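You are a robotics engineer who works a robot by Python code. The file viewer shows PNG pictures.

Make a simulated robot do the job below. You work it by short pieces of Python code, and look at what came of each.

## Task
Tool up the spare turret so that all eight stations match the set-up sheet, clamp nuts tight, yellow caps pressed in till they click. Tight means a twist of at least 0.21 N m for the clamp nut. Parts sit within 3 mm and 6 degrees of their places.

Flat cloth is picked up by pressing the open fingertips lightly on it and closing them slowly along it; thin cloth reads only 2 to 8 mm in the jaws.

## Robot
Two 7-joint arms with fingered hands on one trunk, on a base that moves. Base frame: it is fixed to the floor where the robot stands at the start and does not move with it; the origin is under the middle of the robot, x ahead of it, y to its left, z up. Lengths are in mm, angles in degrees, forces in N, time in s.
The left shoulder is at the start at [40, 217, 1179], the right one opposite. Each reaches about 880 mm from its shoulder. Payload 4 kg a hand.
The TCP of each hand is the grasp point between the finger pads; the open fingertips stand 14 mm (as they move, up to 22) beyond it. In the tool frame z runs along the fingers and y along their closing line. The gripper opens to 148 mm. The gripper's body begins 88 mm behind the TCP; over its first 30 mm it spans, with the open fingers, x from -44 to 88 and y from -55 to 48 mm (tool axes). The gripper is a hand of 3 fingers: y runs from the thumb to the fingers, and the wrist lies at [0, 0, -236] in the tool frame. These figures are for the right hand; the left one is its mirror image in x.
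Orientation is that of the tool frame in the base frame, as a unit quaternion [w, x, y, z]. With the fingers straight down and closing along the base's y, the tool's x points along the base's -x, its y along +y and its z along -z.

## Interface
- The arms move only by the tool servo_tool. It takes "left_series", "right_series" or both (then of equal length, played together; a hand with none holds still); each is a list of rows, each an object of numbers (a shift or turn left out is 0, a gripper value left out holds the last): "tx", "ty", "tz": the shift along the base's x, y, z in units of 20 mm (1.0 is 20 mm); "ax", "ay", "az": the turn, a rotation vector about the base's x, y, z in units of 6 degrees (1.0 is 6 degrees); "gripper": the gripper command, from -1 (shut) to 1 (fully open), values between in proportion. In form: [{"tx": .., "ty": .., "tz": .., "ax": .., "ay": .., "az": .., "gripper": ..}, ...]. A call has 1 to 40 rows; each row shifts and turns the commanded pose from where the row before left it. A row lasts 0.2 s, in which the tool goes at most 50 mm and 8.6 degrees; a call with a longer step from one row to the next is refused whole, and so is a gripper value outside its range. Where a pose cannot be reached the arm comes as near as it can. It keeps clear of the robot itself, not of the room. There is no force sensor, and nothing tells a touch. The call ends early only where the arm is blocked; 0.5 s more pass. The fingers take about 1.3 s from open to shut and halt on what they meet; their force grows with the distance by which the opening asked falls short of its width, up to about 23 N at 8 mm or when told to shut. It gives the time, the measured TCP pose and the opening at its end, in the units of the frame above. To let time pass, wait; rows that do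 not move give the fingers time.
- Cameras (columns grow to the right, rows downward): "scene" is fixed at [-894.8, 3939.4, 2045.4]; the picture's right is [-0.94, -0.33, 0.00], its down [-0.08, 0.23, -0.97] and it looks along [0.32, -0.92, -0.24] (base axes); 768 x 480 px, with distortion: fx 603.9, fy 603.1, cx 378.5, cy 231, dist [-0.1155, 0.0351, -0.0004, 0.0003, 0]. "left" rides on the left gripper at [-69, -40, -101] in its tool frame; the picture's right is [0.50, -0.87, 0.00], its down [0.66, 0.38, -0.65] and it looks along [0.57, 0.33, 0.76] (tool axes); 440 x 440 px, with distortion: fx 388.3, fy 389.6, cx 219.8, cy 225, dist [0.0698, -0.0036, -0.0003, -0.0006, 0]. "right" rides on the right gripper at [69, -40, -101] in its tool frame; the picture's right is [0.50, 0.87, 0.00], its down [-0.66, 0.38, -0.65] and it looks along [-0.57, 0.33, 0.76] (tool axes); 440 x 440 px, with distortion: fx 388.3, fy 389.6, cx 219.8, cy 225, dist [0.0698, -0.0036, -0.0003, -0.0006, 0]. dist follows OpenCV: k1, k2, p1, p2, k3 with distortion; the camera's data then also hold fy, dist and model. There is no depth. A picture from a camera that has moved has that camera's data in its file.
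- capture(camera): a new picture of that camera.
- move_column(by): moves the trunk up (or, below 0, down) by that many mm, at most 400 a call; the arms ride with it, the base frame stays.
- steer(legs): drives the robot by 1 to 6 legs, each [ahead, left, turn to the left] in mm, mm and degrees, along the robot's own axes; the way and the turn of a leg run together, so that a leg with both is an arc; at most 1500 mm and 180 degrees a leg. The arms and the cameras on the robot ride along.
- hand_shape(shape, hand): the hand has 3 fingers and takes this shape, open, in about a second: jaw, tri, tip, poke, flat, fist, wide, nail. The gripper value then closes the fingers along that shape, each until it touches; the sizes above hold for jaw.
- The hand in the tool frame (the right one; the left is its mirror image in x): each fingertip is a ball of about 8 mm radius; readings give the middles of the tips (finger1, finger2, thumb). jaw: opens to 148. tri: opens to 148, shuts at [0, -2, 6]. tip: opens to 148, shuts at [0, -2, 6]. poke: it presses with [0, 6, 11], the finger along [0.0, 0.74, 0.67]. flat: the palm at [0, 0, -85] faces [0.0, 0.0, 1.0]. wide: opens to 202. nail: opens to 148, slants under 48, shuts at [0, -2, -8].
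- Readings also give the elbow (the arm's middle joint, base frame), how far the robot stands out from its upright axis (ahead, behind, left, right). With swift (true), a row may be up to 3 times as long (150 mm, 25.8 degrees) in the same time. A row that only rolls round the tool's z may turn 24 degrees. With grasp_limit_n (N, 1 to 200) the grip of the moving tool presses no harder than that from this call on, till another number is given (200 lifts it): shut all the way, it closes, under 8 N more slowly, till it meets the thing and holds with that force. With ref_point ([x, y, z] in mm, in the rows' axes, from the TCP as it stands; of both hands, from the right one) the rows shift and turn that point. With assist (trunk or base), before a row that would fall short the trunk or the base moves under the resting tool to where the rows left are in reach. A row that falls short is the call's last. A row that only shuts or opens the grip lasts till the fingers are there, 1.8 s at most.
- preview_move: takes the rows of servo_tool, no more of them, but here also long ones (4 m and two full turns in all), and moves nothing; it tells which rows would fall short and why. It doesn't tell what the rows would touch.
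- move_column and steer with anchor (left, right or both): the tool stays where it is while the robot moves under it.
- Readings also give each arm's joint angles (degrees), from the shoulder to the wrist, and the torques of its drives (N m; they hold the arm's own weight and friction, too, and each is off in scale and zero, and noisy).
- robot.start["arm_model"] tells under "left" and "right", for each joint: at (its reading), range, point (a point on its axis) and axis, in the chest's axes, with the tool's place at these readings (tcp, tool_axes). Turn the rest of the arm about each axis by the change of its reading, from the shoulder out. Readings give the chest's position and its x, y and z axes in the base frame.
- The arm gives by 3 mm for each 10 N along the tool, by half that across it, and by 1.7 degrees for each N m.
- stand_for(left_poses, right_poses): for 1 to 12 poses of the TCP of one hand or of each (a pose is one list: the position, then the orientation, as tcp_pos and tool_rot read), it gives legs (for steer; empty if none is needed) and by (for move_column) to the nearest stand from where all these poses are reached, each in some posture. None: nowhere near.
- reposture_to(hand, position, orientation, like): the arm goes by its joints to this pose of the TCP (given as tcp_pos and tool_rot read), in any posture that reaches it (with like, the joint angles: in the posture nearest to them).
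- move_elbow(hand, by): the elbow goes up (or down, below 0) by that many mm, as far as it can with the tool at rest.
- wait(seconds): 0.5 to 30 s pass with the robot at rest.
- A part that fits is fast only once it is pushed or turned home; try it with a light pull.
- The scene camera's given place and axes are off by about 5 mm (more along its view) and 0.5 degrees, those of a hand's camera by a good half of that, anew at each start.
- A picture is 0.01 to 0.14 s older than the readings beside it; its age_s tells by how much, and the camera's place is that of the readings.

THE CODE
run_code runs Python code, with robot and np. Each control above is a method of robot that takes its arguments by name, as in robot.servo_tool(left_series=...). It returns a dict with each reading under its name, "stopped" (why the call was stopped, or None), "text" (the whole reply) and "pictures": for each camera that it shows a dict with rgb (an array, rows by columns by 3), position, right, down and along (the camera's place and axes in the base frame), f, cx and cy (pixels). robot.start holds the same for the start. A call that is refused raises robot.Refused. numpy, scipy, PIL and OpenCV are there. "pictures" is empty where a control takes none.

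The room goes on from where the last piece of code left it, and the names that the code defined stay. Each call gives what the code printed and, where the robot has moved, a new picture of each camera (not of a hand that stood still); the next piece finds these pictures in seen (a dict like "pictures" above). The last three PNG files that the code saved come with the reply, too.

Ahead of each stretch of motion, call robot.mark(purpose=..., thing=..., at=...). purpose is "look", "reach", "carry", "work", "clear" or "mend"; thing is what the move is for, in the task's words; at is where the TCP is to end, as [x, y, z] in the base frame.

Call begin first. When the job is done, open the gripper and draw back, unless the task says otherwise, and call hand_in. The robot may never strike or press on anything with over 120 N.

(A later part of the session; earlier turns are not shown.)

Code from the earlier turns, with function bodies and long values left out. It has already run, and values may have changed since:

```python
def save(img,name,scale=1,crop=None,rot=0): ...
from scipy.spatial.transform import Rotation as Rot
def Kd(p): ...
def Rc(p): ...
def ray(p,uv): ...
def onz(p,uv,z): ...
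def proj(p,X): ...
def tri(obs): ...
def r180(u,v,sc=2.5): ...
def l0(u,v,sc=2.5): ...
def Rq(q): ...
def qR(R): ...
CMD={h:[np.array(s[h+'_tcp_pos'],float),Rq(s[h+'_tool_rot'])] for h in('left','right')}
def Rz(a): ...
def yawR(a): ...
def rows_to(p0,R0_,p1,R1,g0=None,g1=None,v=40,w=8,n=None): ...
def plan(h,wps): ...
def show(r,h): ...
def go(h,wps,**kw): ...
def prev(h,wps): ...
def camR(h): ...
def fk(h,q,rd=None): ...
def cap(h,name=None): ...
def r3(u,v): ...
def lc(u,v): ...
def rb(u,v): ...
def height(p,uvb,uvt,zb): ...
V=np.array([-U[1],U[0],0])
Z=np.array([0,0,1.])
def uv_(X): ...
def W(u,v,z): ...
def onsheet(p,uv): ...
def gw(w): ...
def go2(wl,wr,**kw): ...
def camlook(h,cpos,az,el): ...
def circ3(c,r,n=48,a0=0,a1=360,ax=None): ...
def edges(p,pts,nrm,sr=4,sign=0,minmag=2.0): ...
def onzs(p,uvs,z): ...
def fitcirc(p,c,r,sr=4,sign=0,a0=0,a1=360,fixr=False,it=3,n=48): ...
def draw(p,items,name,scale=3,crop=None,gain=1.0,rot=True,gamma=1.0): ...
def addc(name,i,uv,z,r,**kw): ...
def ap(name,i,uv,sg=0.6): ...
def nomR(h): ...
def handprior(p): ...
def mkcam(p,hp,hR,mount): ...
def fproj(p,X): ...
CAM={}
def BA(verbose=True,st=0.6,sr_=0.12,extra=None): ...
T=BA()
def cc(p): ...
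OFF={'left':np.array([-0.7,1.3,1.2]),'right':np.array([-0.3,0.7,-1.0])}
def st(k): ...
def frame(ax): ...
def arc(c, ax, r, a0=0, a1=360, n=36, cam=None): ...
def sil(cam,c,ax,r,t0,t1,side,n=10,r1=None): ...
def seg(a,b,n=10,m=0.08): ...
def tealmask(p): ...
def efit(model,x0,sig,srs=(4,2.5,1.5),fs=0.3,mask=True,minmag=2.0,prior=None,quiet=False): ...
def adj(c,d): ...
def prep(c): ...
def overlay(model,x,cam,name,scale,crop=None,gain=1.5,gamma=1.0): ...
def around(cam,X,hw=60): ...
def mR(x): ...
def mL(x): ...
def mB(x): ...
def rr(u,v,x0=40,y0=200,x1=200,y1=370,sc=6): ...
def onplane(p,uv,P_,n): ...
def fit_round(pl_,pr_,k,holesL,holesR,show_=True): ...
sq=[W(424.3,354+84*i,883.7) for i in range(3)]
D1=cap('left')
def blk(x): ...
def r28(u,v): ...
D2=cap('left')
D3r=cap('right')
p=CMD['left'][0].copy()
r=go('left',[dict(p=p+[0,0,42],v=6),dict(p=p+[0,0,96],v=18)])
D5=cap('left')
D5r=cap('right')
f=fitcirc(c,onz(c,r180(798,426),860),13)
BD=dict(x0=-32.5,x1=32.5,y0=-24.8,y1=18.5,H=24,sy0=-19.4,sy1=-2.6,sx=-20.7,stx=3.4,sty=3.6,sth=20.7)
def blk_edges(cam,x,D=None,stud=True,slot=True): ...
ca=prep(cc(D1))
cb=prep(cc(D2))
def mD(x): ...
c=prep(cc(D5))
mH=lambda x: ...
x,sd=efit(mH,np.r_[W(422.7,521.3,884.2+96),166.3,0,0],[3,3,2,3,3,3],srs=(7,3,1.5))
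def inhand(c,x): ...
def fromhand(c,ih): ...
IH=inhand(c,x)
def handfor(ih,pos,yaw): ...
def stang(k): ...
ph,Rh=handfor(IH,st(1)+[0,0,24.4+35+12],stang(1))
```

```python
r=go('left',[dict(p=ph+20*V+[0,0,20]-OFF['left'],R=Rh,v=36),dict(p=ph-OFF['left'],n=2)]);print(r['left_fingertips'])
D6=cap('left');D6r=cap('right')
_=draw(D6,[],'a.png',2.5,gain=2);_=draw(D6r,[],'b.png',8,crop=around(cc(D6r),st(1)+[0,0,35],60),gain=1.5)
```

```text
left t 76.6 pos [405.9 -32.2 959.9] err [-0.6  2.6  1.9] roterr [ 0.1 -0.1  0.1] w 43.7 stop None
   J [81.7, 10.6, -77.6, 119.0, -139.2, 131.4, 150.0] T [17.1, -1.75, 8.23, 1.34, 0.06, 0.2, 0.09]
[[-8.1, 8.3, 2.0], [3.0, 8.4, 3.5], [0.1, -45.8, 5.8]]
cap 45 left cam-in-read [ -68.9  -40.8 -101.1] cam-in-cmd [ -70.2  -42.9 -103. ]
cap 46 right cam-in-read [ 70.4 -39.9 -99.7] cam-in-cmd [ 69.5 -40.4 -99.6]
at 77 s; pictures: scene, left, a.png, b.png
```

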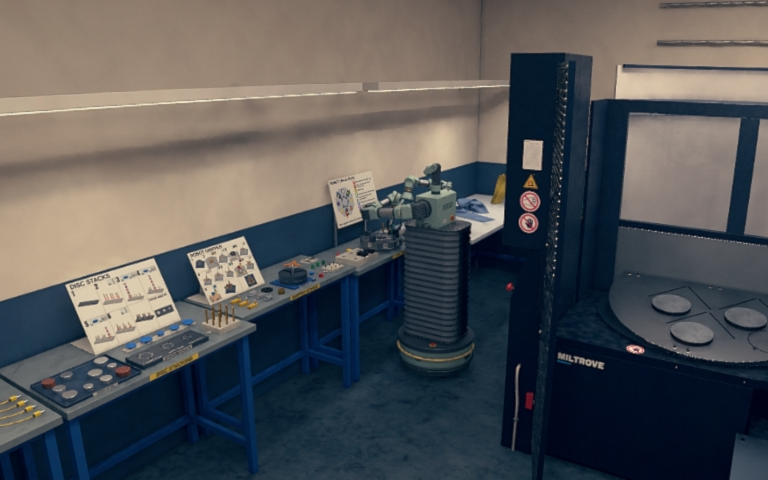

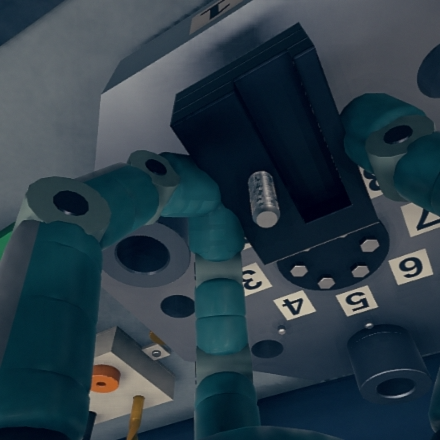

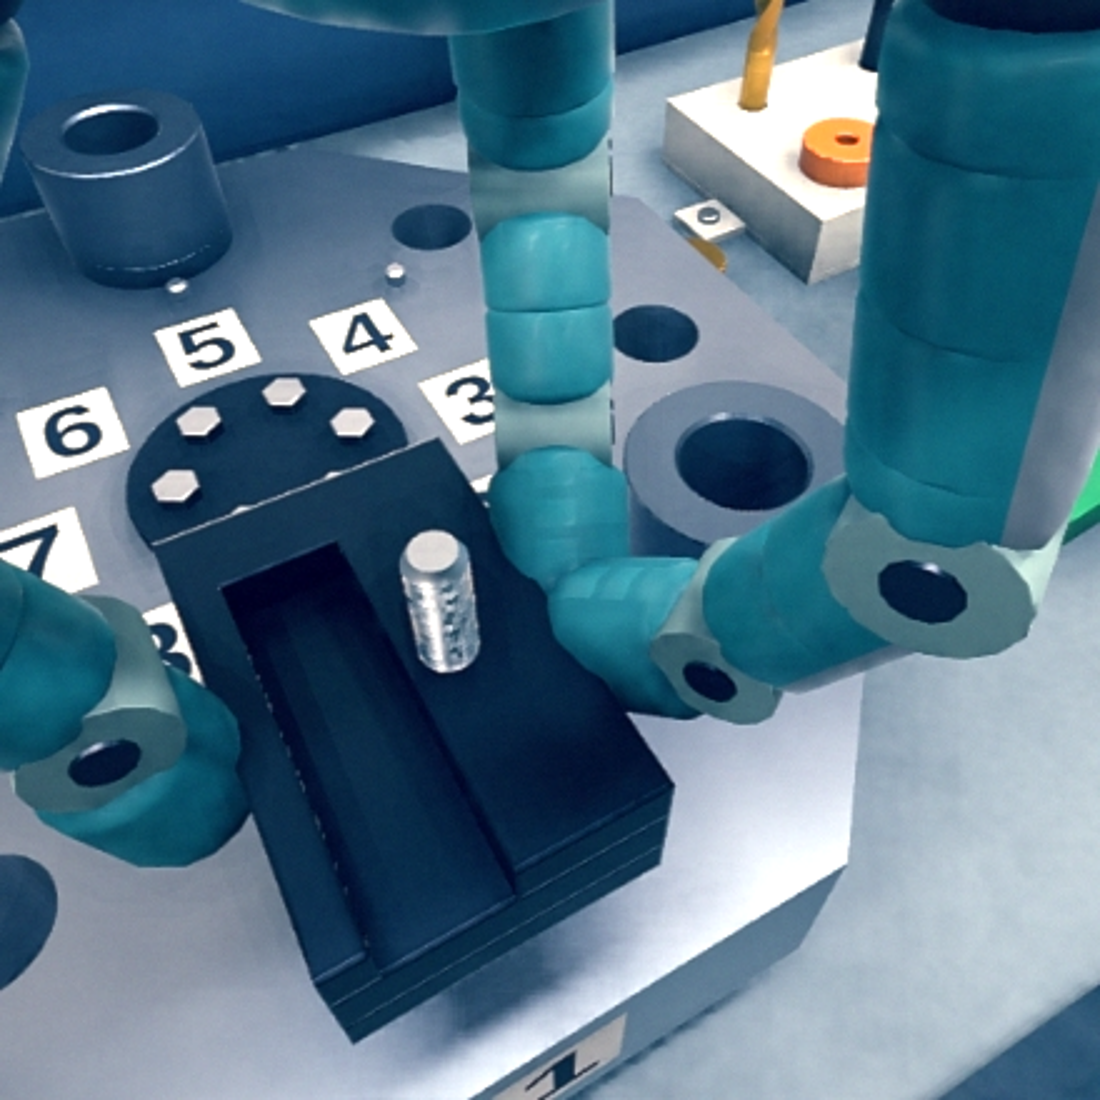

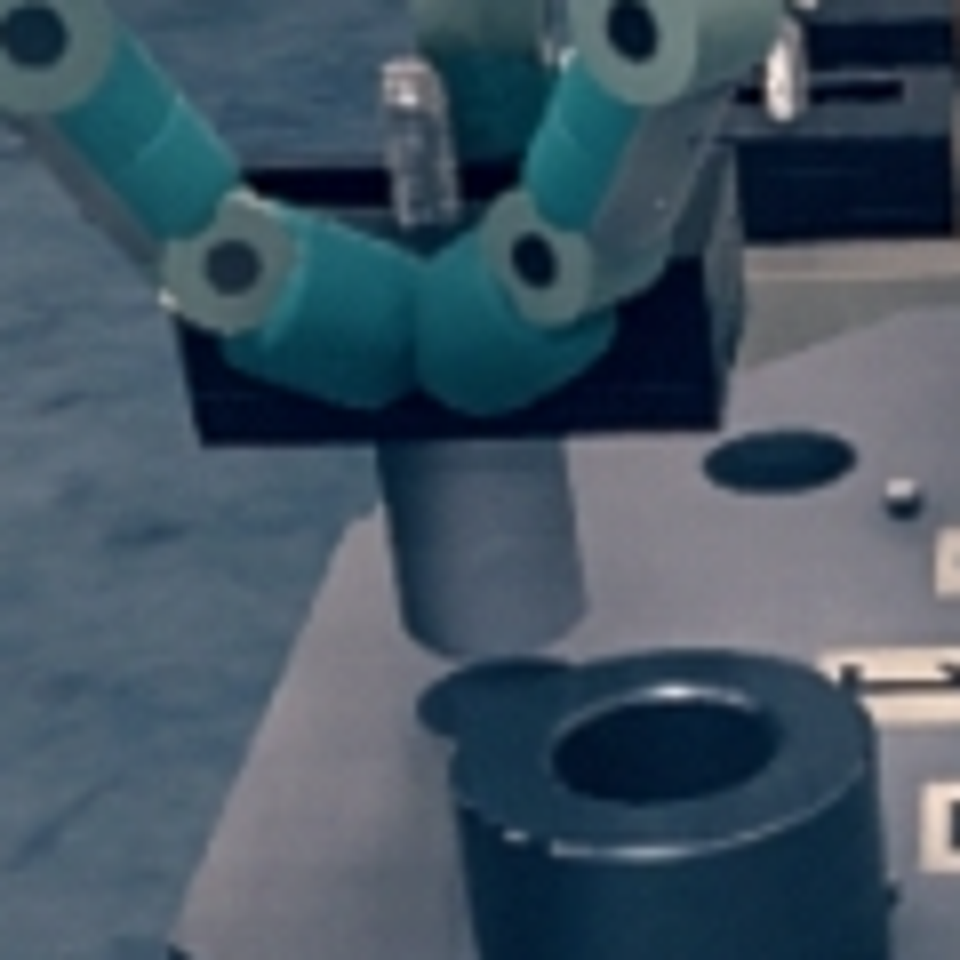

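```python
TC=np.array(T[:3])
def stframe(k):
    a=np.radians(stang(k)); return np.array([np.cos(a),np.sin(a),0]),np.array([-np.sin(a),np.cos(a),0])
def tur_edges(cam,ap_,lr,lw,lh,lz=0.3,holes=(),hr=12.3):
    out=[]
    for k in range(1,9):
        e,t=stframe(k); hw=ap_*np.tan(np.radians(22.5))
        out.append((cam,seg(TC+ap_*e-hw*t,TC+ap_*e+hw*t,14)))
        c0=TC+lr*e+lz*Z; ux,vx=LAB
        cs=[c0+a*lw*ux+b*lh*vx for a,b in((-1,-1),(1,-1),(1,1),(-1,1))]
        for i in range(4): out.append((cam,seg(cs[i],cs[(i+1)%4],5,.15)))
    for k in holes: out.append((cam,arc(st(k),Z,hr,0,345,24)))
    return out
e1,t1=stframe(1);LAB=(e1,t1)
c2=prep(CAM[2])
for uv in [(545,657),(582,688),(540,727),(501,691)]:
    X=onz(c2,r180(*uv),888.6)-TC; print((X@e1).round(1),(X@t1).round(1),np.linalg.norm(X[:2]).round(1))
cs_=[prep(CAM[i]) for i in (2,5,8)]
def mT(x): return sum([tur_edges(c_,*x) for c_ in cs_],[])
x,sd=efit(mT,[145,56,12,12,.3],[2,2,2,2,.3],srs=(4,2,1.2),quiet=True);print(x.round(2).tolist());TP=x.copy()
_=overlay(mT,x,cs_[1],'a.png',4,(110,160,420,440))
```

```text
26.8 29.2 39.7
27.5 50.6 57.6
52.1 50.3 72.4
51.0 27.3 57.9
[145.1, 55.97, 13.18, 11.22, 0.23]
at 77 s; pictures: a.png
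```

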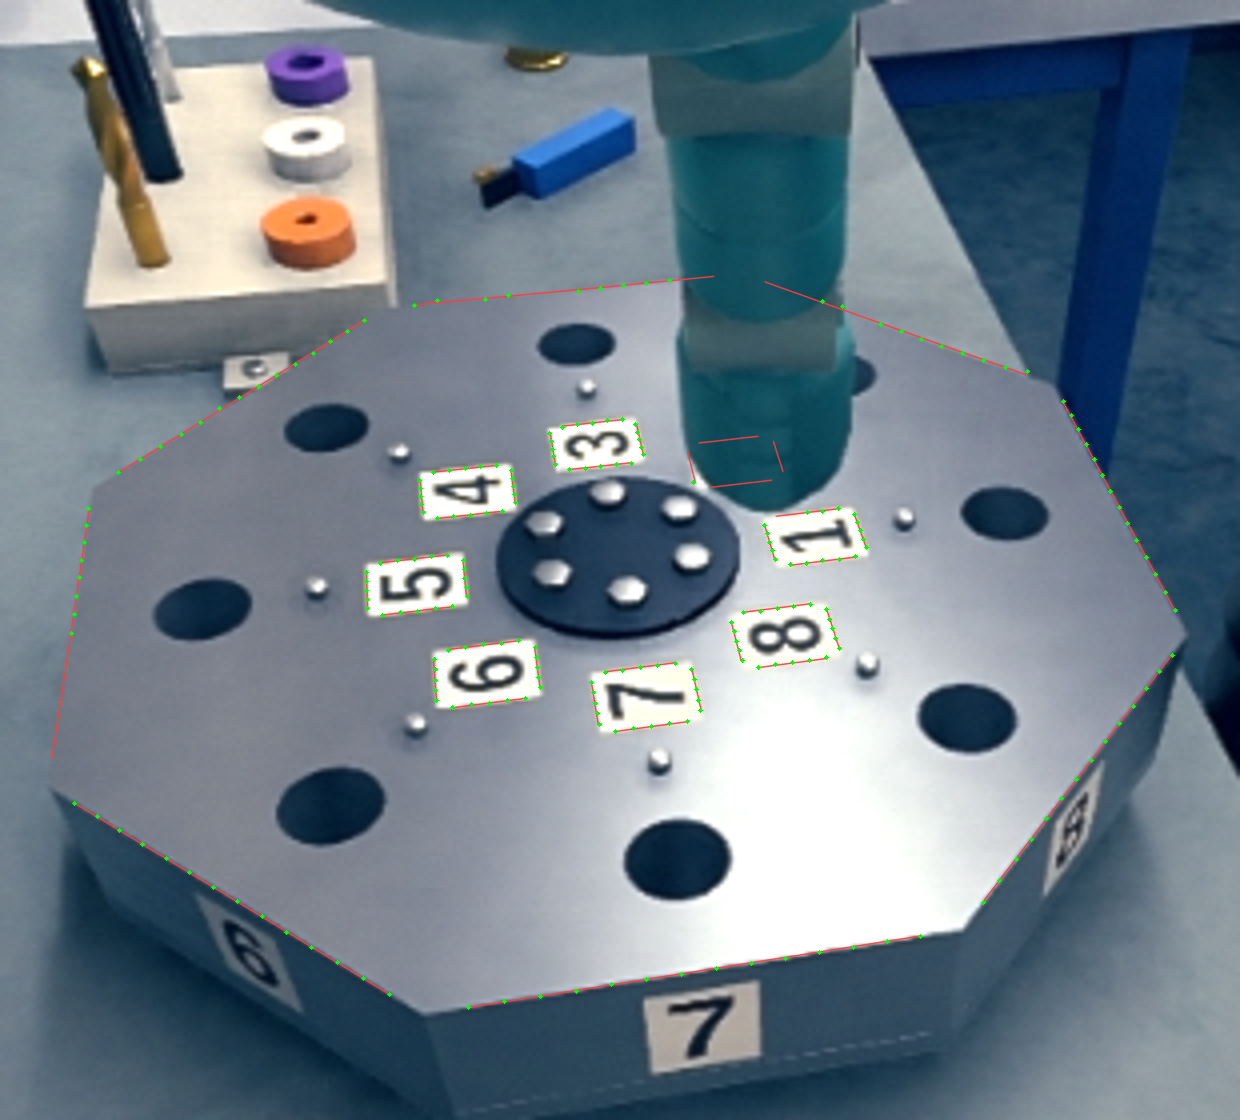

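```python
EMPTY=[1,3,4,6,8]
def locate(p,extra=None,quiet=False):
    c0=prep(cc(p)); base=tur_edges(c0,*TP,holes=EMPTY)
    keep=[]
    for _,Pw in base:
        zc=(Pw-c0['position'])@c0['along']
        if zc.min()<30: continue
        q=fproj(c0,Pw); n_=((Pw-c0['position'])@Rc(c0)); ok=(q>3).all(1)&(q<436).all(1)&(np.hypot(n_[:,0],n_[:,1])<n_[:,2]*1.0)
        if ok.sum()>=3: keep.append(Pw[ok])
    if extra: keep+=extra(c0)
    allP=keep
    def m(x):
        c=adj(c0,x); return [(c,Pw) for Pw in allP]
    x,sd=efit(m,np.zeros(6),[.6]*3+[.12]*3,srs=(3.5,2,1.2),quiet=True,minmag=3)
    c=adj(c0,x); n=sum(int(d[0].sum()) for d in efit.data)
    if not quiet: print('locate',p['h'],x.round(2).tolist(),'sd',sd[:3].round(2).tolist(),'n',n,'hand-cmd',c['hp']-p['cmd'][0])
    locate.last=(m,x)
    return c
def fit_sq(ph_,po_,k,ih,show_=True,free_shank=False):
    ch=locate(ph_);co=locate(po_)
    def m(x):
        B=blk(x); ax=Rot.from_rotvec([x[4],x[5],0],degrees=True).apply(Z); e=B([x[6],x[7],-24.4-x[8]])
        return blk_edges(ch,x[:6])+blk_edges(co,x[:6],stud=False)+[(co,sil(co,e,ax,12.25,5,24,1)),(co,sil(co,e,ax,12.25,5,24,-1)),(co,arc(e,ax,11.5,-50,50,10,cam=co))]
    x,sd=efit(m,np.r_[fromhand(ch,ih),0,0,35.2],[2,2,2,2,2,2,1,.3,1],srs=(5,2.5,1.5),quiet=True)
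    tip=blk(x)([x[6],x[7],-24.4-x[8]])
    print('block',x.round(2).tolist(),'sd',sd.round(2).tolist());print('tip-hole',tip-st(k),'top-hole',x[:3]-st(k),'yaw err',round((x[3]-stang(k)+180)%360-180,2))
    if show_:
        overlay(m,x,ch,'a.png',3.5,around(ch,x[:3]-[0,0,8],150),gain=2);overlay(m,x,co,'b.png',8,around(co,tip+[0,0,25],60))
    return x,tip-st(k),ch
x,d,ch=fit_sq(D6,D6r,1,IH)
```

```text
locate left [-0.98, 0.65, -0.18, -0.18, 0.1, 0.01] sd [0.08, 0.14, 0.17] n 170 hand-cmd [-1.4  3.7  1.8]
locate right [-0.39, 0.22, -0.34, 0.02, 0.04, 0.02] sd [0.24, 0.15, 0.24] n 348 hand-cmd [-0.1  0.1 -1.4]
block [404.61, -14.98, 959.84, 166.15, -0.8, -0.52, 0.09, 0.04, 35.98] sd [0.05, 0.03, 0.07, 0.09, 0.17, 0.1, 0.15, 0.3, 0.32]
tip-hole [ 0.2  1.3 11.1] top-hole [-0.3  2.2 71.5] yaw err -0.26
at 77 s; pictures: a.png, b.png
```

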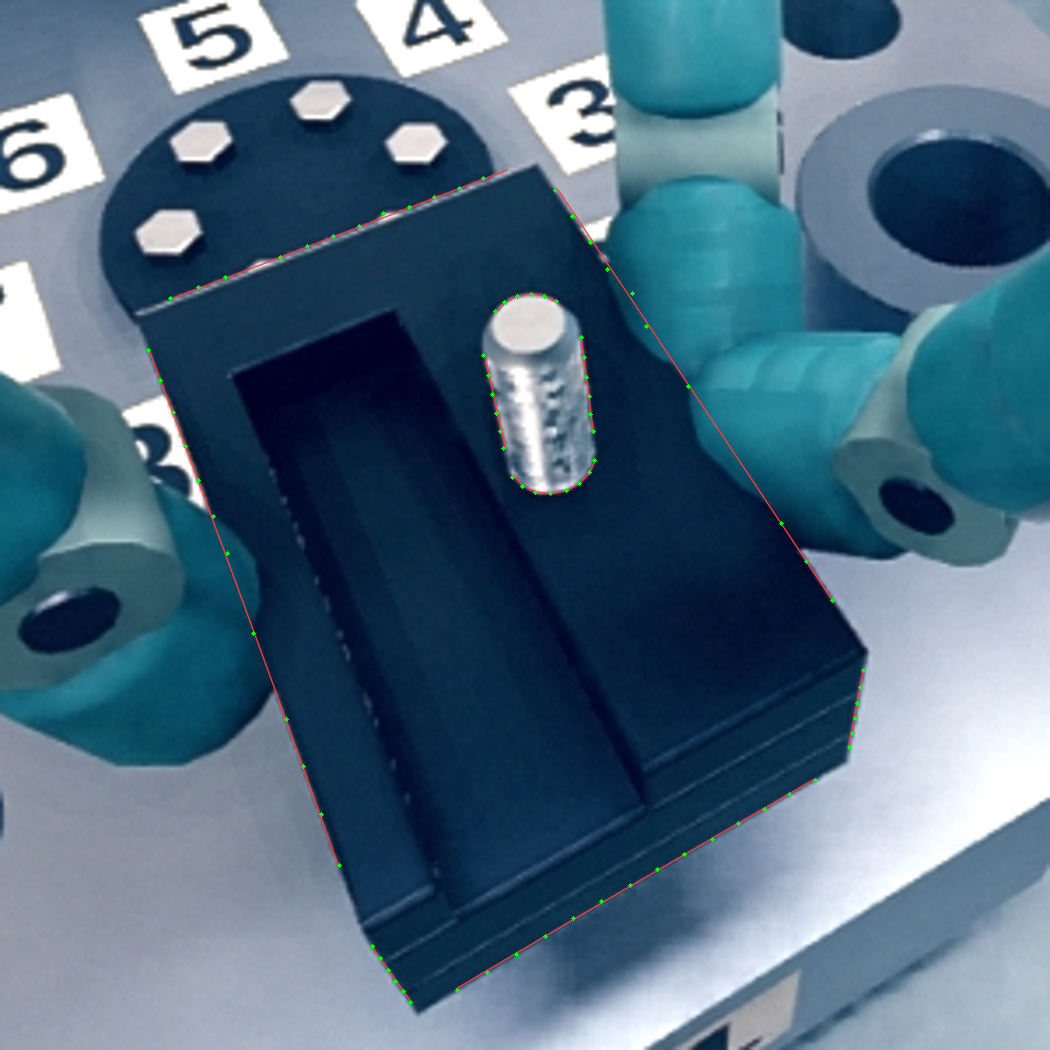

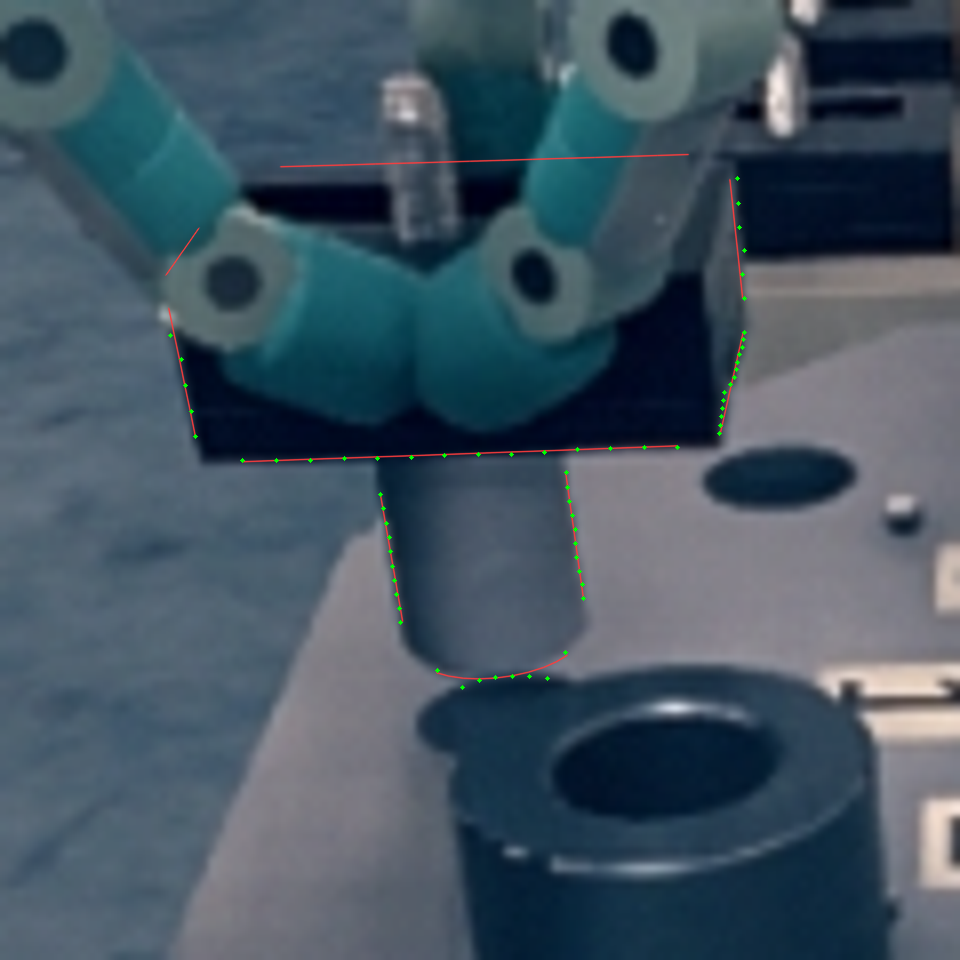

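```python
def correct(h,c,x,pos,yaw,gain_t=1.0,gain_r=1.0):
    Rb=Rot.from_rotvec([x[4],x[5],0],degrees=True)*Rz(x[3]); dR=Rot.from_rotvec((Rz(yaw)*Rb.inv()).as_rotvec()*gain_r)
    hp1=np.array(pos)+dR.apply(c['hp']-x[:3]); dp=hp1-c['hp']; dp[:2]*=gain_t
    print('correction',dp,dR.as_rotvec(degrees=True))
    return CMD[h][0]+dp,dR*CMD[h][1]
p1,R1=correct('left',ch,x,st(1)+[0,0,24.4+36+2.5],stang(1),0.8,0.8)
r=go('left',[dict(p=p1,R=R1,n=2)]);print(r['left_fingertips'])
D7=cap('left');D7r=cap('right')
x,d,ch=fit_sq(D7,D7r,1,inhand(ch,x))
```

```text
correction [ 0.3 -1.7 -8.8] [0.6 0.4 0.2]
left t 77.5 pos [406.7 -34.4 949.9] err [-0.   2.2  0.7] roterr [ 0.  -0.3 -0.2] w 43.7 stop None
   J [81.0, 10.2, -78.6, 118.0, -139.7, 130.8, 149.8] T [16.91, -1.26, 7.84, 1.59, 0.06, 0.08, 0.07]
[[-8.1, 8.3, 2.0], [3.0, 8.4, 3.5], [0.1, -45.8, 5.8]]
cap 47 left cam-in-read [ -69.1  -40.5 -101.8] cam-in-cmd [ -70.1  -42.6 -102.2]
cap 48 right cam-in-read [ 70.1 -39.7 -99.9] cam-in-cmd [ 69.7 -40.5 -99.7]
locate left [-0.8, 0.64, 0.24, -0.09, 0.05, 0.03] sd [0.06, 0.12, 0.15] n 172 hand-cmd [-0.9  3.   1.3]
locate right [-0.42, 0.29, -0.44, -0.05, 0.07, 0.01] sd [0.24, 0.16, 0.24] n 332 hand-cmd [-0.1 -0.1 -1.5]
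block [405.59, -17.48, 950.45, 166.22, 0.16, 0.12, -0.1, 0.02, 35.26] sd [0.05, 0.03, 0.09, 0.08, 0.17, 0.15, 0.16, 0.3, 0.43]
tip-hole [ 0.7 -0.2  2.4] top-hole [ 0.7 -0.3 62.1] yaw err -0.18
at 77 s; pictures: scene, left, a.png, b.png
```

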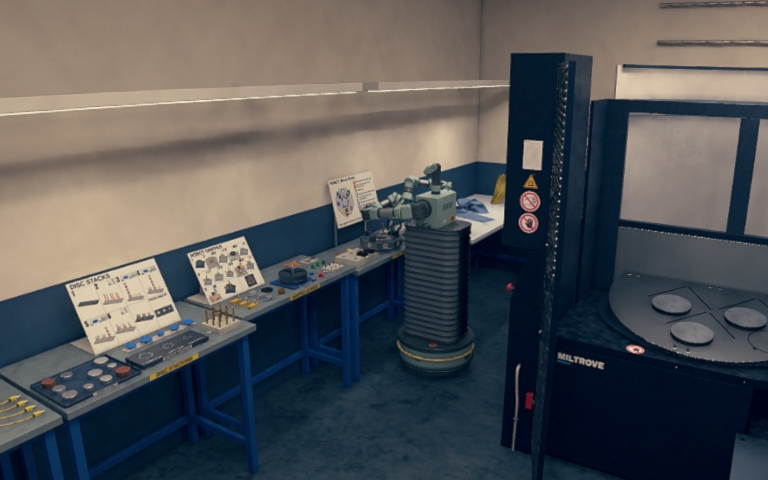

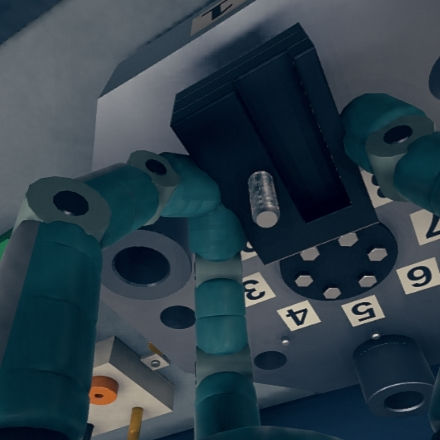

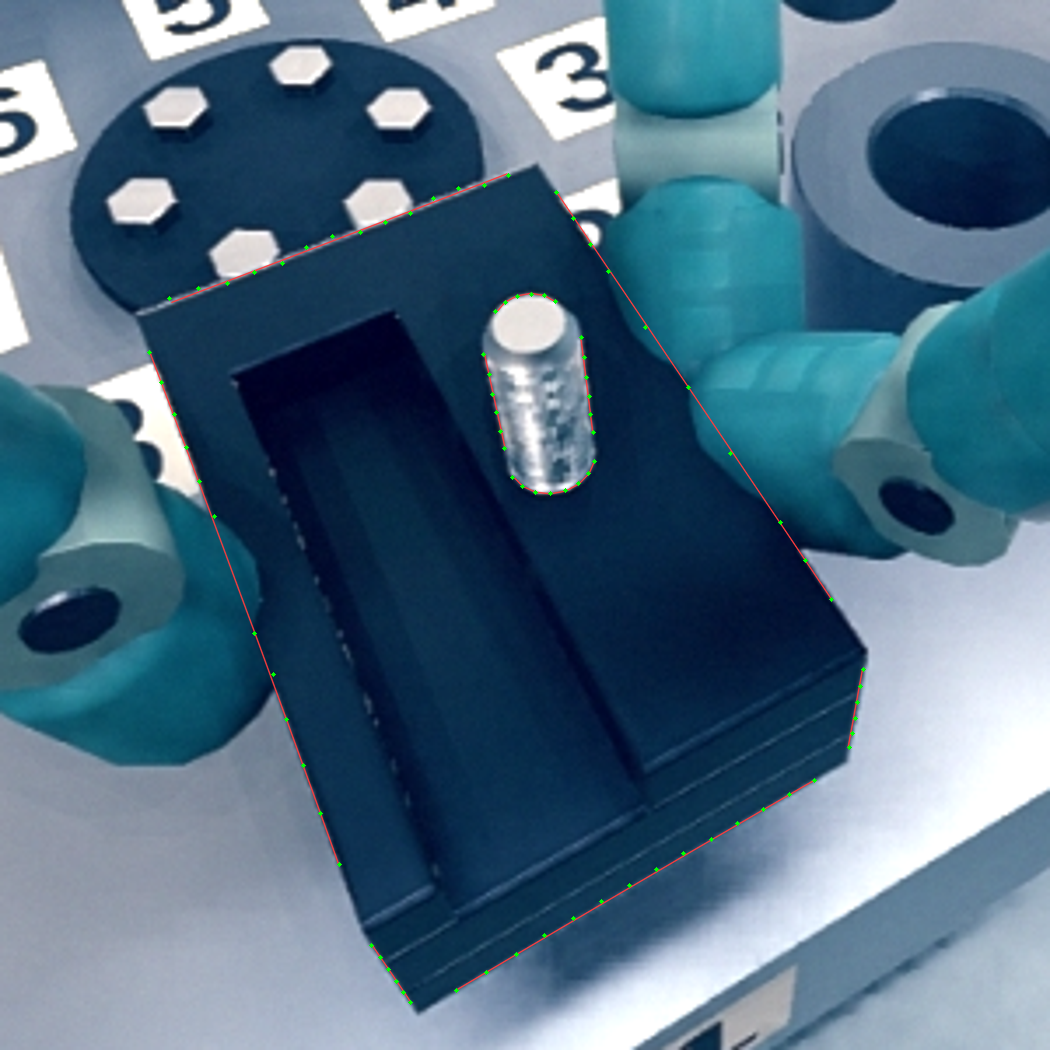

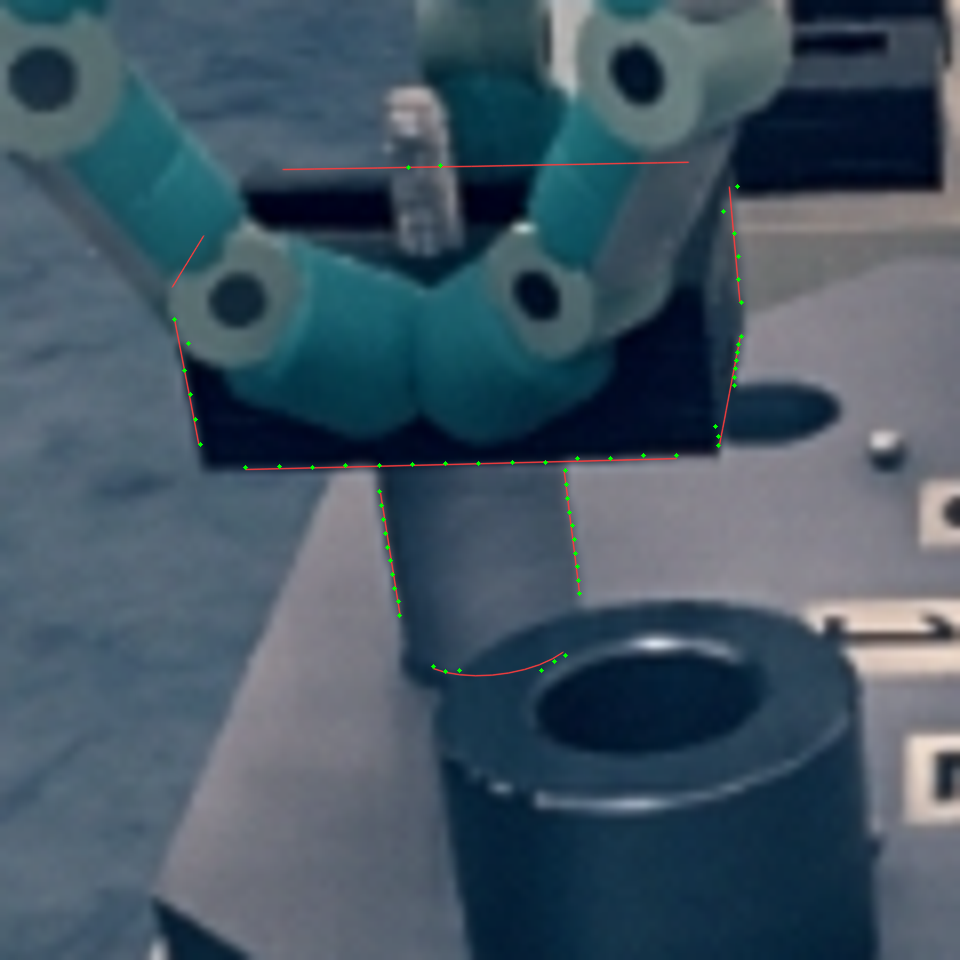

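```python
p=CMD['left'][0]+[-0.7,0.5,0]
r=go('left',[dict(p=p+[0,0,-1],n=1),dict(p=p+[0,0,-10],v=3),dict(p=p+[0,0,-28],v=6)]);print(r['left_fingertips'])
D8=cap('left');D8r=cap('right')
x,d,ch=fit_sq(D8,D8r,1,inhand(ch,x));print(inhand(ch,x)[0])
```

```text
left t 79.2 pos [405.4 -33.3 923.2] err [-0.6  2.8  2. ] roterr [ 0.3 -0.1 -0.1] w 44.0 stop None
   J [78.2, 10.4, -81.0, 117.8, -142.0, 128.8, 150.3] T [16.07, -2.49, 7.88, 1.44, 0.13, 0.05, 0.09]
[[-8.1, 8.3, 2.0], [3.4, 7.8, 4.1], [0.1, -45.8, 5.8]]
cap 49 left cam-in-read [ -68.2  -39.6 -100.9] cam-in-cmd [ -69.5  -41.8 -103. ]
cap 50 right cam-in-read [ 70.4 -39.4 -99.8] cam-in-cmd [ 69.3 -40.3 -99.7]
locate left [-1.16, 0.3, -0.28, -0.12, 0.03, 0.03] sd [0.06, 0.13, 0.13] n 168 hand-cmd [-1.5  2.8  1.6]
locate right [-0.26, 0.22, -0.46, -0.03, 0.04, -0.04] sd [0.24, 0.17, 0.26] n 320 hand-cmd [ 0.1  0.2 -1.4]
block [404.2, -17.06, 922.79, 166.5, 0.3, -0.07, -0.19, -0.0, 35.24] sd [0.05, 0.03, 0.07, 0.08, 0.15, 0.11, 0.31, 0.3, 0.57]
tip-hole [ -0.4   0.4 -25.2] top-hole [-0.7  0.1 34.4] yaw err 0.1
[ -3.8 -15.7   0.6]
at 79 s; pictures: scene, left, a.png, b.png
```

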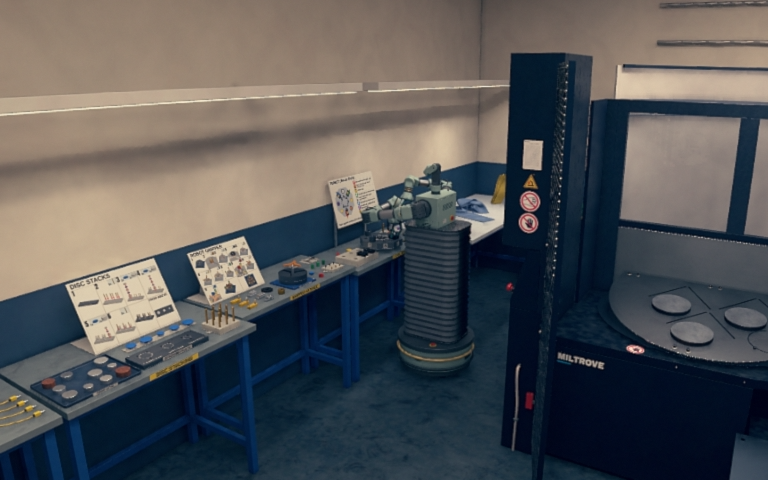

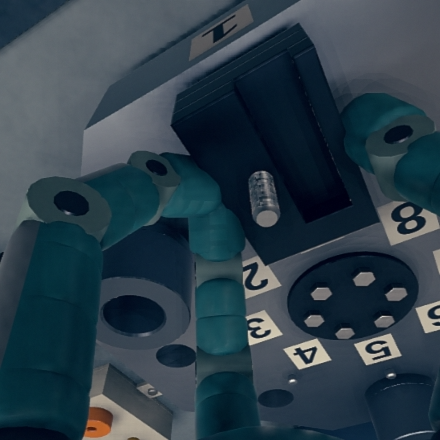

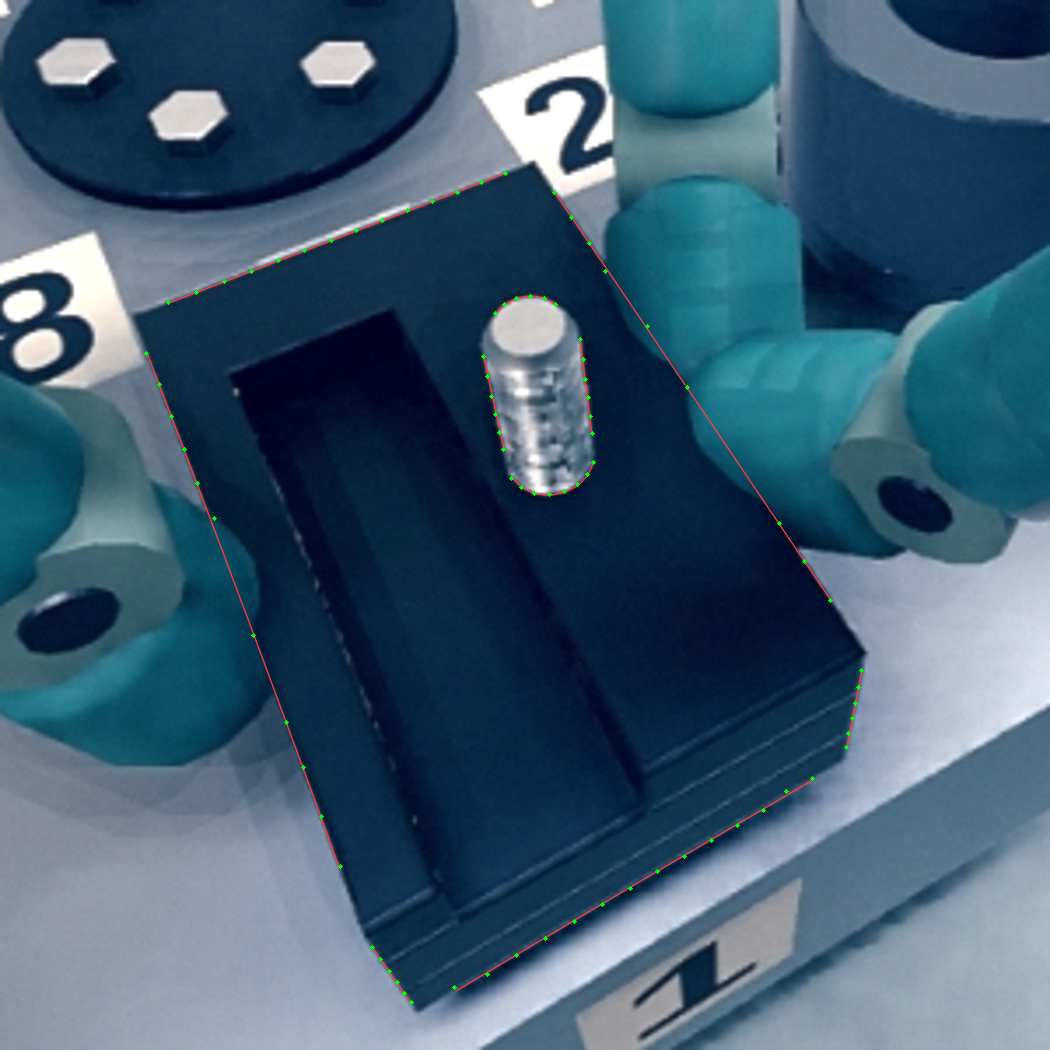

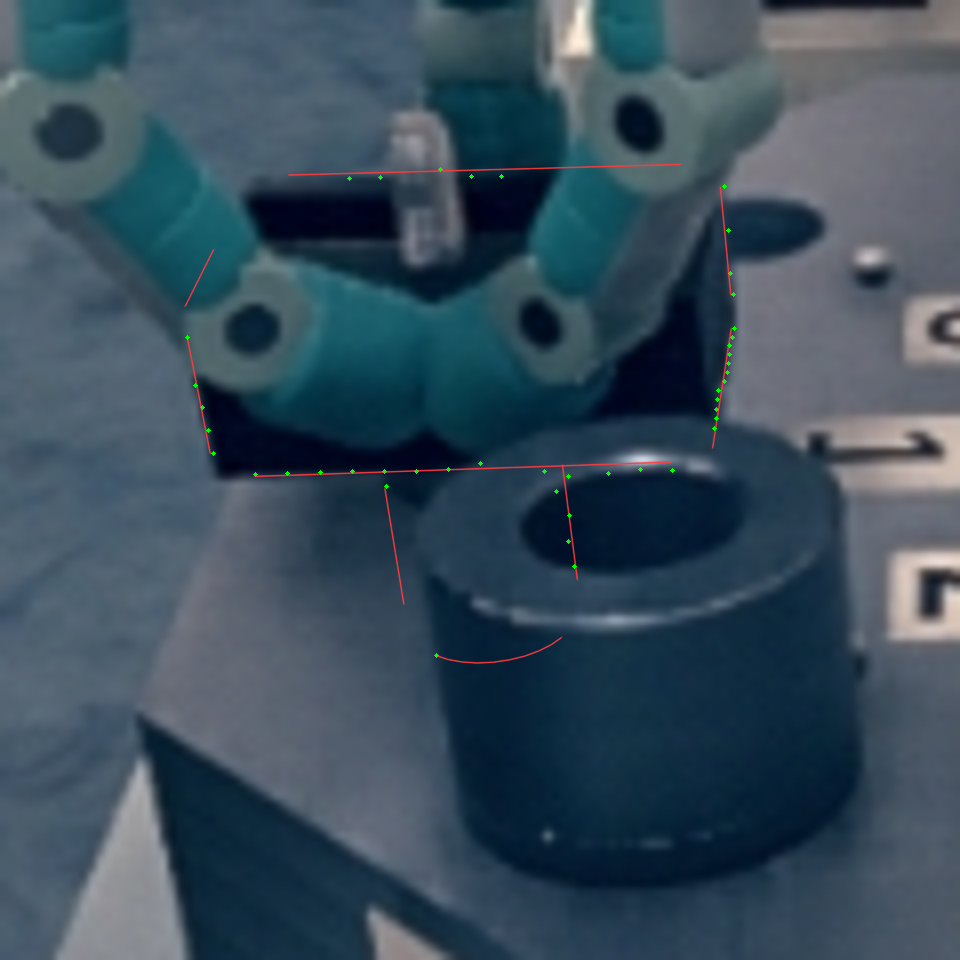

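```python
p=CMD['left'][0]+[0.3,0,0]
r=go('left',[dict(p=p+[0,0,-11.3],v=3)]);print(r['left_fingertips'])
D9=cap('left');D9r=cap('right')
x,d,ch=fit_sq(D9,D9r,1,inhand(ch,x),show_=False);print(inhand(ch,x)[0])
_=draw(D9,[],'a.png',2.5,gain=2)
```

```text
left t 80.2 pos [406.8 -33.1 912.6] err [0.5 3.  2.7] roterr [ 0.3 -0.  -0.2] w 44.2 stop None
   J [77.1, 10.7, -81.8, 117.5, -142.8, 127.8, 150.3] T [15.4, -1.17, 7.56, 1.56, -0.1, 0.07, -0.01]
[[-8.1, 8.3, 2.0], [2.6, 8.0, 2.3], [0.1, -45.8, 5.8]]
cap 51 left cam-in-read [-70.3 -38.3 -99.9] cam-in-cmd [ -70.3  -41.  -102.8]
cap 52 right cam-in-read [ 70.2 -39.9 -99.6] cam-in-cmd [ 69.6 -40.3 -99.7]
locate left [-0.76, 0.52, 0.65, -0.11, -0.02, 0.01] sd [0.05, 0.13, 0.15] n 161 hand-cmd [-1.2  2.8  2.8]
locate right [-0.46, 0.22, -0.32, -0.0, 0.03, 0.06] sd [0.24, 0.18, 0.27] n 313 hand-cmd [-0.3 -0.  -1.3]
block [404.99, -17.01, 912.48, 166.41, 0.12, 0.14, -2.85, -0.06, 35.2] sd [0.05, 0.03, 0.08, 0.08, 0.15, 0.11, 0.25, 0.3, 1.0]
tip-hole [  2.8  -0.3 -35.5] top-hole [ 0.1  0.2 24.1] yaw err 0.01
[ -3.7 -15.8   0.7]
at 80 s; pictures: scene, left, a.png
```

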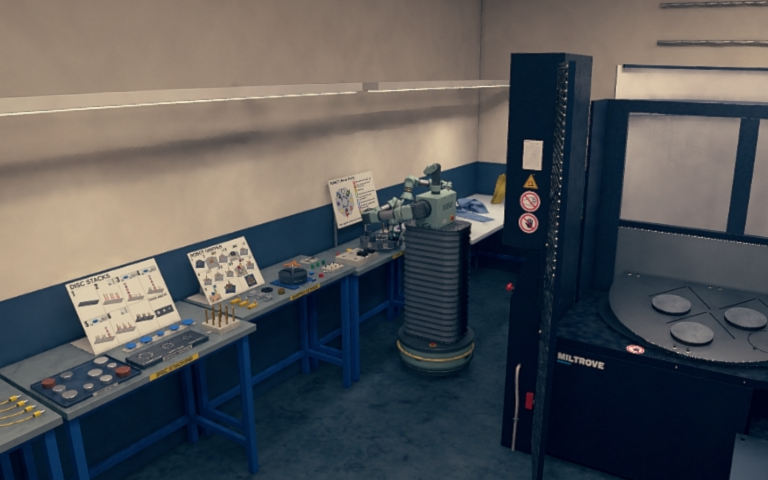

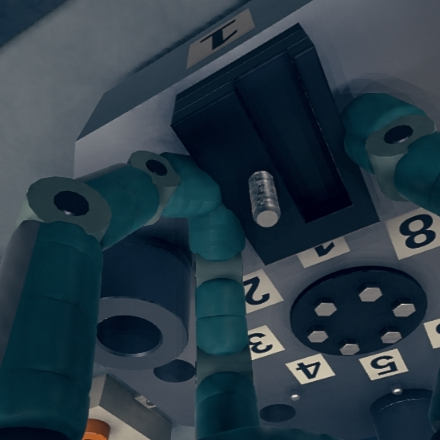

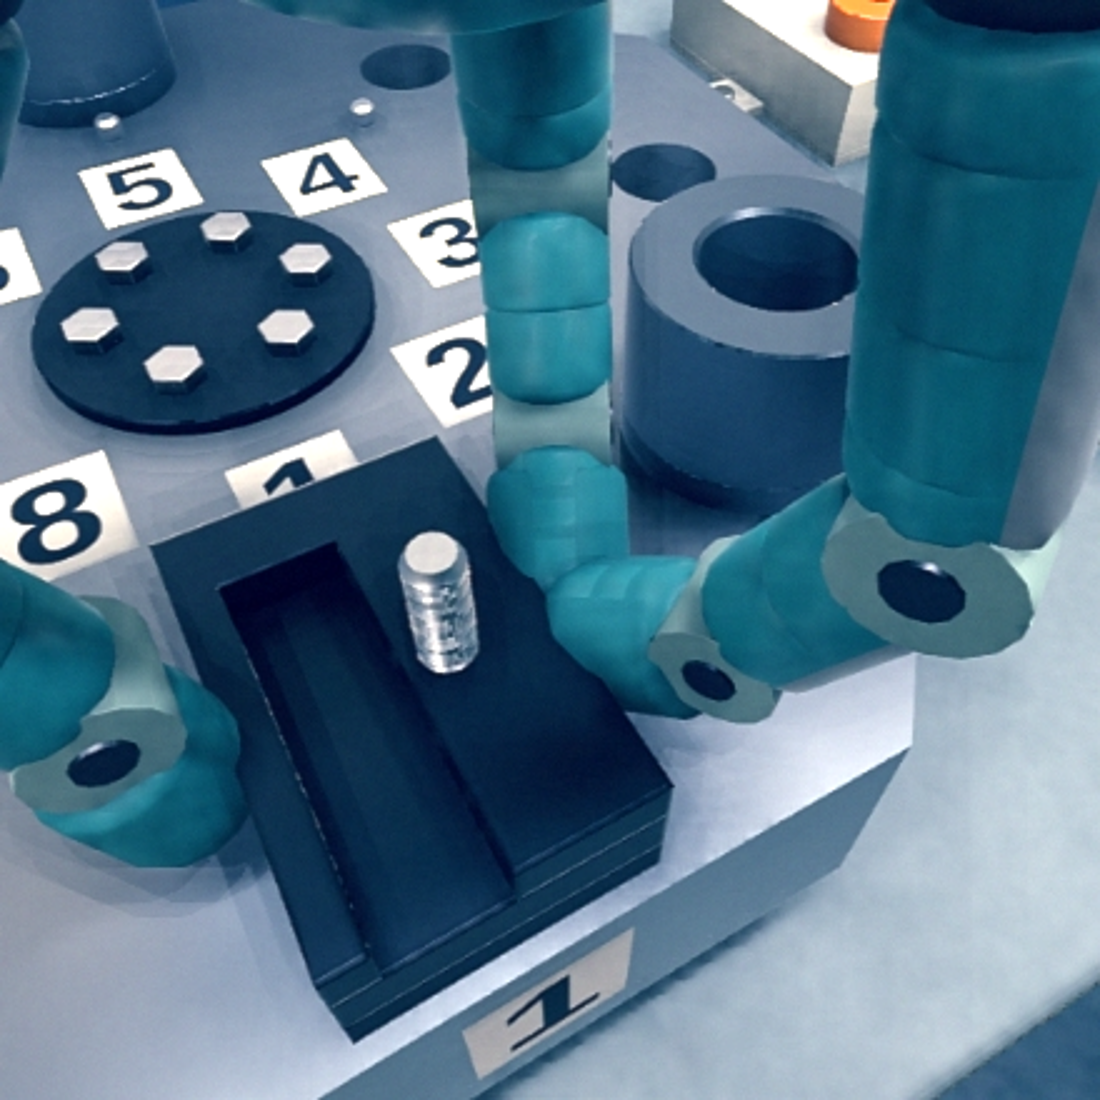

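```python
BLK={1:x[:6].copy()};EMPTY.remove(1)
robot.mark(purpose='clear',thing='square block at station 1',at=[406,-33,965])
r=go('left',[dict(g=gw(90))])
g2=W(425.3,421.8,883)
OFF['left']=np.array([-0.6,2.0,1.8])
robot.mark(purpose='reach',thing='square block for station 6',at=[float(v) for v in g2])
r=go('left',[dict(p=CMD['left'][0]+[0,0,48],v=24),dict(p=np.r_[g2[:2],955]-OFF['left']-20*V,R=yawR(166.4),g=gw(93),v=46),dict(p=np.r_[g2[:2],938]-OFF['left'],n=2)])
E1=cap('left');E1r=cap('right')
c=prep(cc(E1));mH=lambda x: blk_edges(c,np.r_[x,0,0])
x,sd=efit(mH,np.r_[W(422.4,435.8,884.2),166.4],[3,3,.5,2],srs=(7,3,1.5));print(uv_(x[:3]),x[3],'in hand',inhand(c,np.r_[x,0,0])[0])
_=overlay(mH,x,c,'a.png',2.5,gain=2)
_=draw(E1r,[],'b.png',2.5,gain=1.5)
```

```text
left t 81.9 pos [405.8 -35.5 911.4] err [-0.5  0.6  1.5] roterr [ 0.3 -0.  -0.1] w 92.4 stop None
   J [77.0, 10.7, -82.0, 117.4, -142.9, 127.7, 150.2] T [14.75, -1.73, 6.29, 1.97, -0.02, 0.06, 0.1]
left t 85.7 pos [512.6 312.1 938. ] err [1.1 1.5 1.8] roterr [ 0.4  0.3 -0.2] w 91.9 stop None
   J [79.0, 71.2, -77.3, 124.8, -130.1, 115.4, 104.3] T [9.48, 1.13, 6.34, 0.94, -0.09, -0.14, 0.09]
cap 53 left cam-in-read [ -69.6  -40.2 -101. ] cam-in-cmd [ -68.1  -41.5 -103.5]
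cap 54 right cam-in-read [  69.3  -36.8 -102. ] cam-in-cmd [  68.2  -37.5 -101.1]
  fit n/med [(14, -0.05, 0.05), (11, 0.04, 0.04), (14, -0.11, 0.11), (14, 0.1, 0.11), 0, (6, 0.07, 0.15), (6, 0.23, 0.23), (6, -0.26, 0.26), (8, 0.19, 0.19), (6, 0.36, 0.36)]
[422.8 435.5 884.1] 166.31126627001663 in hand [ -3.9 -13.4  54. ]
at 86 s; pictures: scene, left, a.png, b.png
```

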